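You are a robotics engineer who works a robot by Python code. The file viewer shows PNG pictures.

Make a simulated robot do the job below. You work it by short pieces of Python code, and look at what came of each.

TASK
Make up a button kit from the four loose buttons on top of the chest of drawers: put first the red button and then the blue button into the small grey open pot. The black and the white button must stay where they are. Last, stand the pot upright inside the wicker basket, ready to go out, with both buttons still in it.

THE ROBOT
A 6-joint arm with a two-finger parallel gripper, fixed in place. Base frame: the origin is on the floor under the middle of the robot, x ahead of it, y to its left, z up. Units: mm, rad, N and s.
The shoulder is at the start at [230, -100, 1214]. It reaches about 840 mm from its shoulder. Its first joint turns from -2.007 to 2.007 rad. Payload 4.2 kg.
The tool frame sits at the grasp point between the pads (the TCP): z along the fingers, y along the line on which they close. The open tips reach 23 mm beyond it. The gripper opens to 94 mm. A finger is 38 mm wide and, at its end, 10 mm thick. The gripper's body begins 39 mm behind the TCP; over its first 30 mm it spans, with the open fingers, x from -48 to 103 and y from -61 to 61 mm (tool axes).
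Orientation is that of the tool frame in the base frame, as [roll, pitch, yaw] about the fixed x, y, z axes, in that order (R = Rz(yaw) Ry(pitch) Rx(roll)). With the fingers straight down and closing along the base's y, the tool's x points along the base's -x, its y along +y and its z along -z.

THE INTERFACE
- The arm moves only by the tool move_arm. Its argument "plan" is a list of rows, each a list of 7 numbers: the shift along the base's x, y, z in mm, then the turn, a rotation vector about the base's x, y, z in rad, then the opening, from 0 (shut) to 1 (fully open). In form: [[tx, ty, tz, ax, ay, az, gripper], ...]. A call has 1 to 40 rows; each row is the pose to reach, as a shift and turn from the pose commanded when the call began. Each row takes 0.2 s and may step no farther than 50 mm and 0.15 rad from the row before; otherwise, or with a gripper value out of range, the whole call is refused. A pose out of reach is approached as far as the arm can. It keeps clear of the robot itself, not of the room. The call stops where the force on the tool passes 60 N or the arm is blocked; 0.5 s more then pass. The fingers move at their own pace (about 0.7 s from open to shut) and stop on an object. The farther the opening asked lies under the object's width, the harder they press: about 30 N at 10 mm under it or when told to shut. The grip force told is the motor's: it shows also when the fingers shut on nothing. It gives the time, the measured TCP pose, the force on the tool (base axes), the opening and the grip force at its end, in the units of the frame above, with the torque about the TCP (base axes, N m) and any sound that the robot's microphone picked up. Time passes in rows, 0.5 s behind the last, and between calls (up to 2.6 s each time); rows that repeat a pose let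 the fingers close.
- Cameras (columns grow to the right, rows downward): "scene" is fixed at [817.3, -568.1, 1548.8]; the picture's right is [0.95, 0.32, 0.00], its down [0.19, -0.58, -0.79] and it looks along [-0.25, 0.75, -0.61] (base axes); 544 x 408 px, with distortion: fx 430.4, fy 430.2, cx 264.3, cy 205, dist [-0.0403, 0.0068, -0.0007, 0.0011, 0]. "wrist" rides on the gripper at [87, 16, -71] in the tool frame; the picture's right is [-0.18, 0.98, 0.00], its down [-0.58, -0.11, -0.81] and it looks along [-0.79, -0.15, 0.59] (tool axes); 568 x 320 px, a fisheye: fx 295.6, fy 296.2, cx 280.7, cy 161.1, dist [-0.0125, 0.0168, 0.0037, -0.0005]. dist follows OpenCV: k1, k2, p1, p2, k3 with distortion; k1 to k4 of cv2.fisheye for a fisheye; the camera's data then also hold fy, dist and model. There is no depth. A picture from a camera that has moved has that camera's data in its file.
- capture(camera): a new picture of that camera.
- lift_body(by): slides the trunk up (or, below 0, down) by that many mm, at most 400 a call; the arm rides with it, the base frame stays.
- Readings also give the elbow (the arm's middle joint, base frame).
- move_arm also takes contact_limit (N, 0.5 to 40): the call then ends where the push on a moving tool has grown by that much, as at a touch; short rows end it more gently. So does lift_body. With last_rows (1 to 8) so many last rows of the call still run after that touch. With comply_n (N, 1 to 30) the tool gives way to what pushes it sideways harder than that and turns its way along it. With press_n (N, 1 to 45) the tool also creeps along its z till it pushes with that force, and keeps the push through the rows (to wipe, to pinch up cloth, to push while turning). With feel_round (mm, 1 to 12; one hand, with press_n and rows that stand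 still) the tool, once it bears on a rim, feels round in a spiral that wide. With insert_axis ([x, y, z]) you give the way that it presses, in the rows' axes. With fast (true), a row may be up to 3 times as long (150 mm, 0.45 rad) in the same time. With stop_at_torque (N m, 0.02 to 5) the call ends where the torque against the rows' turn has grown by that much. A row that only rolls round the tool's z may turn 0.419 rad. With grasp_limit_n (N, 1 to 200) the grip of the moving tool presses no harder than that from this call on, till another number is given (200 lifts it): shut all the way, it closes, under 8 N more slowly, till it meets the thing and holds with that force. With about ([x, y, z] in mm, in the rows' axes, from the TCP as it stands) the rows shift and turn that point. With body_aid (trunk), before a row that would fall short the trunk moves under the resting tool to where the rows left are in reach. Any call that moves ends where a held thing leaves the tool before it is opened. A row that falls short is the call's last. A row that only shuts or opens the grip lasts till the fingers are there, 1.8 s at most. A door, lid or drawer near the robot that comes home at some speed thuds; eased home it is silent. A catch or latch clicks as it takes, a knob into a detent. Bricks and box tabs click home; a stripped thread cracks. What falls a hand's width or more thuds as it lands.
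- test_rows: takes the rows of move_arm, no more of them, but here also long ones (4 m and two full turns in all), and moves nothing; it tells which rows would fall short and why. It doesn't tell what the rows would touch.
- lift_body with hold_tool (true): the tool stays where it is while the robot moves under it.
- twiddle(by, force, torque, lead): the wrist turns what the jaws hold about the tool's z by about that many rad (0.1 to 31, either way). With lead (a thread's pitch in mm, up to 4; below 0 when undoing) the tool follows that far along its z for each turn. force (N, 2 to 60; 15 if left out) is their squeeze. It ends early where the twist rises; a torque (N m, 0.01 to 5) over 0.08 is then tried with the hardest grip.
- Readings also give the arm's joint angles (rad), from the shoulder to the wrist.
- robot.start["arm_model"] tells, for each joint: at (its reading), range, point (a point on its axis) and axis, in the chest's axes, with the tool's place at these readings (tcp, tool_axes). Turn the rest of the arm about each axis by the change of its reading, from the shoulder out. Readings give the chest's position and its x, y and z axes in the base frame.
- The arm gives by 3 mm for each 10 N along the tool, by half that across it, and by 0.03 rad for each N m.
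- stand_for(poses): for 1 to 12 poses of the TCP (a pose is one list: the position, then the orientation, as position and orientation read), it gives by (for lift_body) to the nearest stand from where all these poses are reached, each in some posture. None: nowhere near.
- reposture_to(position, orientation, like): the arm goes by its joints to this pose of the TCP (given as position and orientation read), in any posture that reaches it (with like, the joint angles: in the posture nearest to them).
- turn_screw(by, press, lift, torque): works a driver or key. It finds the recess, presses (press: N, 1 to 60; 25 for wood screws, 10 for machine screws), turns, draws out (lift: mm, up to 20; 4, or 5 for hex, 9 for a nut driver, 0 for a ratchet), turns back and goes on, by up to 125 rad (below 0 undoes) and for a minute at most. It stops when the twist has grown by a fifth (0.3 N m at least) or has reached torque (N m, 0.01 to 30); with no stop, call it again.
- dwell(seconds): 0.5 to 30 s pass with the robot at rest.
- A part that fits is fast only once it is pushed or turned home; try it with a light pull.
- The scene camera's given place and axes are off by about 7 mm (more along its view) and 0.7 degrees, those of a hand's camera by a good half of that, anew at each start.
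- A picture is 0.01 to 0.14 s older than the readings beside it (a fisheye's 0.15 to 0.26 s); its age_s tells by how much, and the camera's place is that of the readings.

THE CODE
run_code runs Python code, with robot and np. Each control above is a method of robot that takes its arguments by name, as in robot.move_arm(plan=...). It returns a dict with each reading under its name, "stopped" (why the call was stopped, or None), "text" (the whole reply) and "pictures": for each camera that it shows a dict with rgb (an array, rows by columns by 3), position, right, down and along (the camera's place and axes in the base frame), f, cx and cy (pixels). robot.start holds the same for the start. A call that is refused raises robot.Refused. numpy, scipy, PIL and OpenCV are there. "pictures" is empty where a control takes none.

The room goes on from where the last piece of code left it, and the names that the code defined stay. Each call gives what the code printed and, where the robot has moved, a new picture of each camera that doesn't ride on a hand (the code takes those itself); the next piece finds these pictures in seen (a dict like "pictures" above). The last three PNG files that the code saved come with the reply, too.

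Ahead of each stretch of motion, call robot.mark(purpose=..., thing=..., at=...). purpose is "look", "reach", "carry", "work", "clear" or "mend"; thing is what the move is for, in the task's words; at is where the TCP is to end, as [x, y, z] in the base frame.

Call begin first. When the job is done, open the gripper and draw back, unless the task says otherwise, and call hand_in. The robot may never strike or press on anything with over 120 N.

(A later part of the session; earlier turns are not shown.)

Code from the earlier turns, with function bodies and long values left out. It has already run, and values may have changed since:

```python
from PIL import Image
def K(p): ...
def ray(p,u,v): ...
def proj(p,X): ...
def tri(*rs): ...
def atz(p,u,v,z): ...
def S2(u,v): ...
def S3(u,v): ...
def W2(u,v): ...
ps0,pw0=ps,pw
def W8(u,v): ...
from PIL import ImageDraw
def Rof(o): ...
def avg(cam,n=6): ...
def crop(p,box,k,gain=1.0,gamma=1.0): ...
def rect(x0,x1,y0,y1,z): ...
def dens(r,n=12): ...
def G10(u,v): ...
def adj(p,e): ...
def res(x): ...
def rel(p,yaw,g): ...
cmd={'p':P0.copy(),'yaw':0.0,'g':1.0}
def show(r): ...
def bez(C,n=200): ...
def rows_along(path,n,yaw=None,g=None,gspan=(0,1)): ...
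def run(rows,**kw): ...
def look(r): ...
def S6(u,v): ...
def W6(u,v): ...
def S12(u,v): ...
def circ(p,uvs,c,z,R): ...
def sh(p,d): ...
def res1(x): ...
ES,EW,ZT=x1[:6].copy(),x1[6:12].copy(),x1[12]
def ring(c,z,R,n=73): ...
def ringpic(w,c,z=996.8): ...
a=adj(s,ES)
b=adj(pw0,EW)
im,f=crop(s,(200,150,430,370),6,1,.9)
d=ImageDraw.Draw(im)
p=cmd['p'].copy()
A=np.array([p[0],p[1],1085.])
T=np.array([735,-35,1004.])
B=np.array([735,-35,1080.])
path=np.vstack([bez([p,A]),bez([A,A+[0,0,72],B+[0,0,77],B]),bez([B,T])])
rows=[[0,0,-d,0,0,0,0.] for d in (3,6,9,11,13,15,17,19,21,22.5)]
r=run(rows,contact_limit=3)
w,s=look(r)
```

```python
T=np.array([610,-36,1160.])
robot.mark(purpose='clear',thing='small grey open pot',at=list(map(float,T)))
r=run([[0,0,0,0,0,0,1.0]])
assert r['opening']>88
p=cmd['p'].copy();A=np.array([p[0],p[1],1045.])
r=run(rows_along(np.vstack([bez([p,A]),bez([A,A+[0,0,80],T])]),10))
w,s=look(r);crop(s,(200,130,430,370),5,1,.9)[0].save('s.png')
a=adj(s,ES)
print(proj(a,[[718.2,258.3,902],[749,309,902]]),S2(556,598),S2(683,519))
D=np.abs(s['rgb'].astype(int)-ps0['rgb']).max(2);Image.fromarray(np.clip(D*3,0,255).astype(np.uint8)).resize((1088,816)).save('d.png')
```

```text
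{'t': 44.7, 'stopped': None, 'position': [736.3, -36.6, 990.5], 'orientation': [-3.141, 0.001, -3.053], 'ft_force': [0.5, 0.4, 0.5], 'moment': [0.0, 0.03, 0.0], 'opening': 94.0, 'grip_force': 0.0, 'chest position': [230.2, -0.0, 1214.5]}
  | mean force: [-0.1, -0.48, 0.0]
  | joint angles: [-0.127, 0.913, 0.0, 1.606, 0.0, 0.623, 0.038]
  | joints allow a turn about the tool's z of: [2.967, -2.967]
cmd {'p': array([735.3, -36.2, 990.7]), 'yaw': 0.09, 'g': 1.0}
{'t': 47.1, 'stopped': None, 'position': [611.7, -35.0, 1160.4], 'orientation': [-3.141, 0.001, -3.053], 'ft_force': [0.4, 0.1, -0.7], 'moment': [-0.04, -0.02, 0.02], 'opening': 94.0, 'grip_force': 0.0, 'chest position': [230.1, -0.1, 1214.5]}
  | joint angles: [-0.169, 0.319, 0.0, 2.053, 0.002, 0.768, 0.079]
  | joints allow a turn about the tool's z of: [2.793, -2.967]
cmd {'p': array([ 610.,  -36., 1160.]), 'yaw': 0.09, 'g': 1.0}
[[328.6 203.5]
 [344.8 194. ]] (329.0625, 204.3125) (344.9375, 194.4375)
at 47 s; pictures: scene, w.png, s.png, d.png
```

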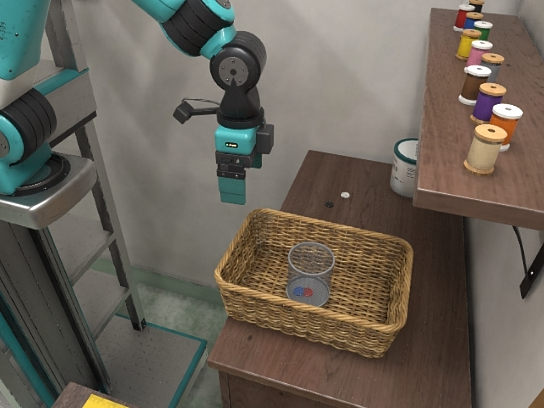

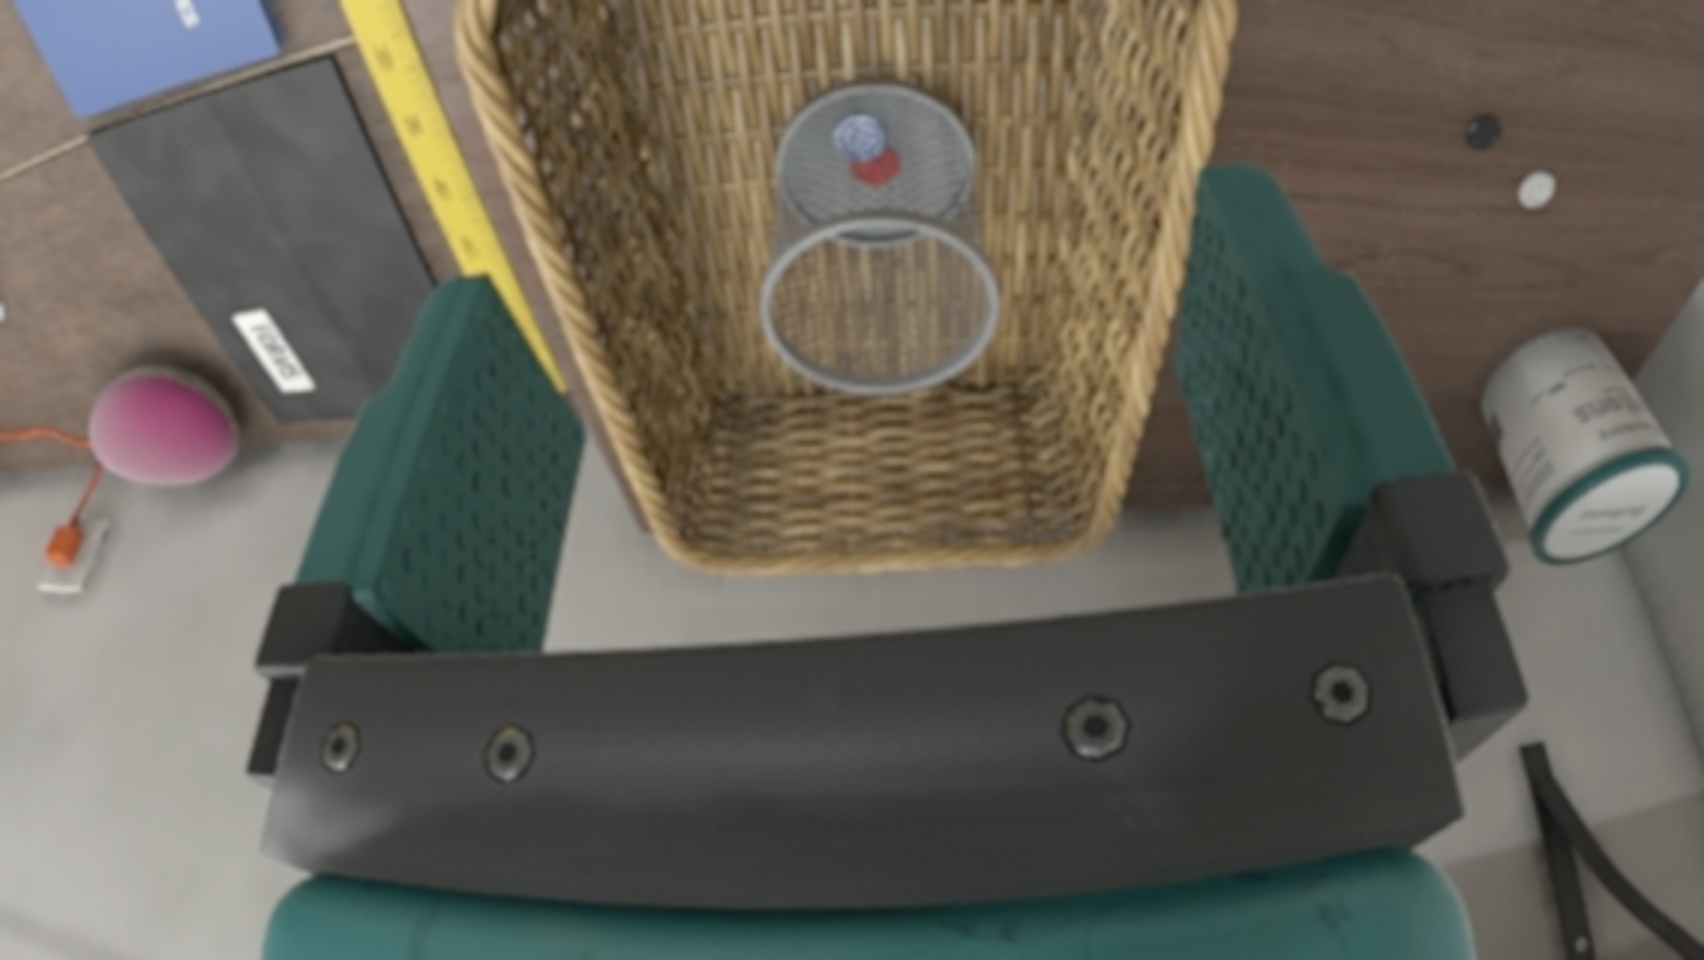

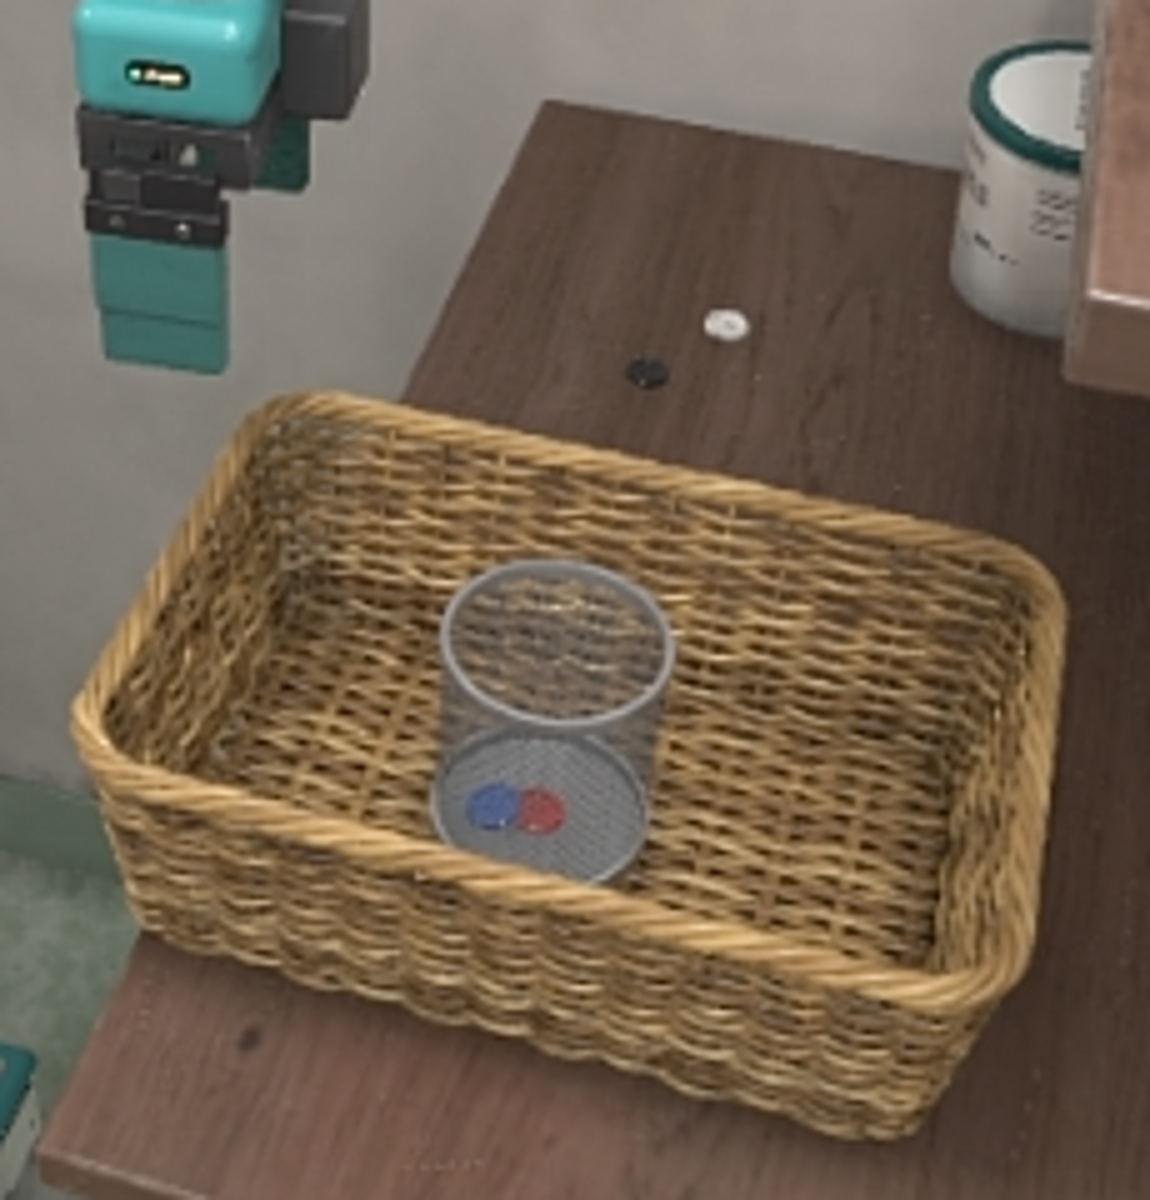

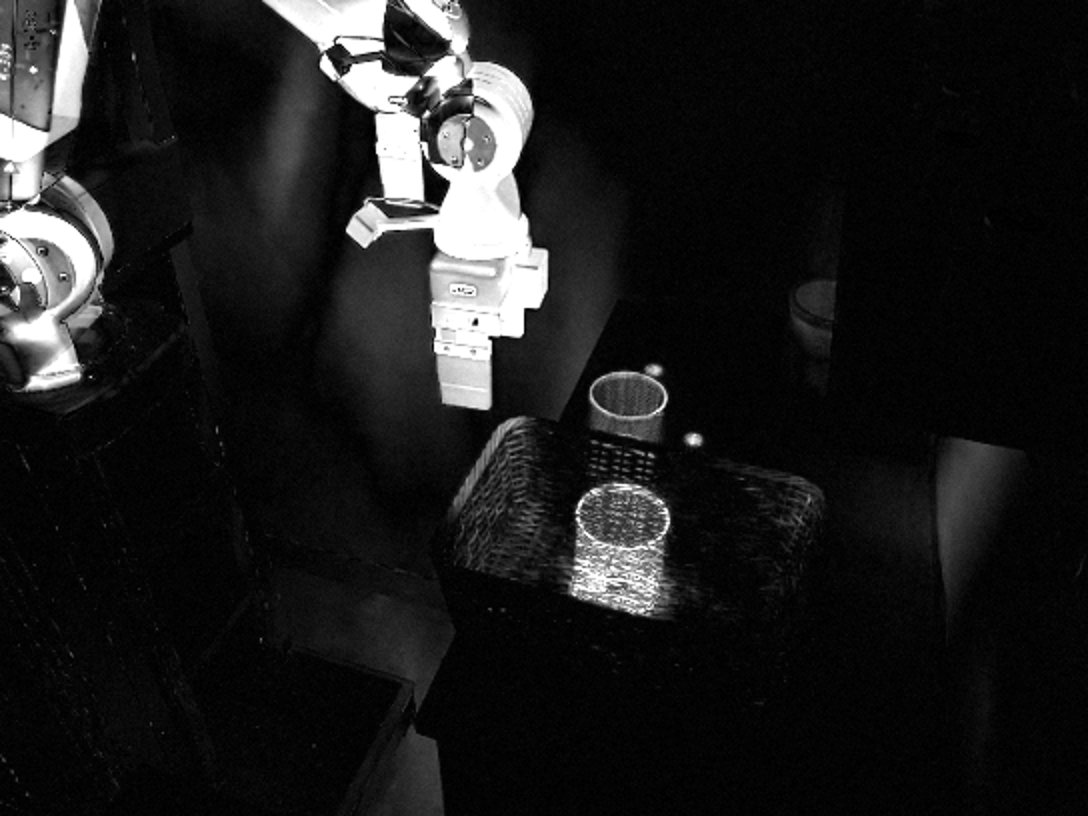

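Request:
hand_in()

```text
Handed in.
```

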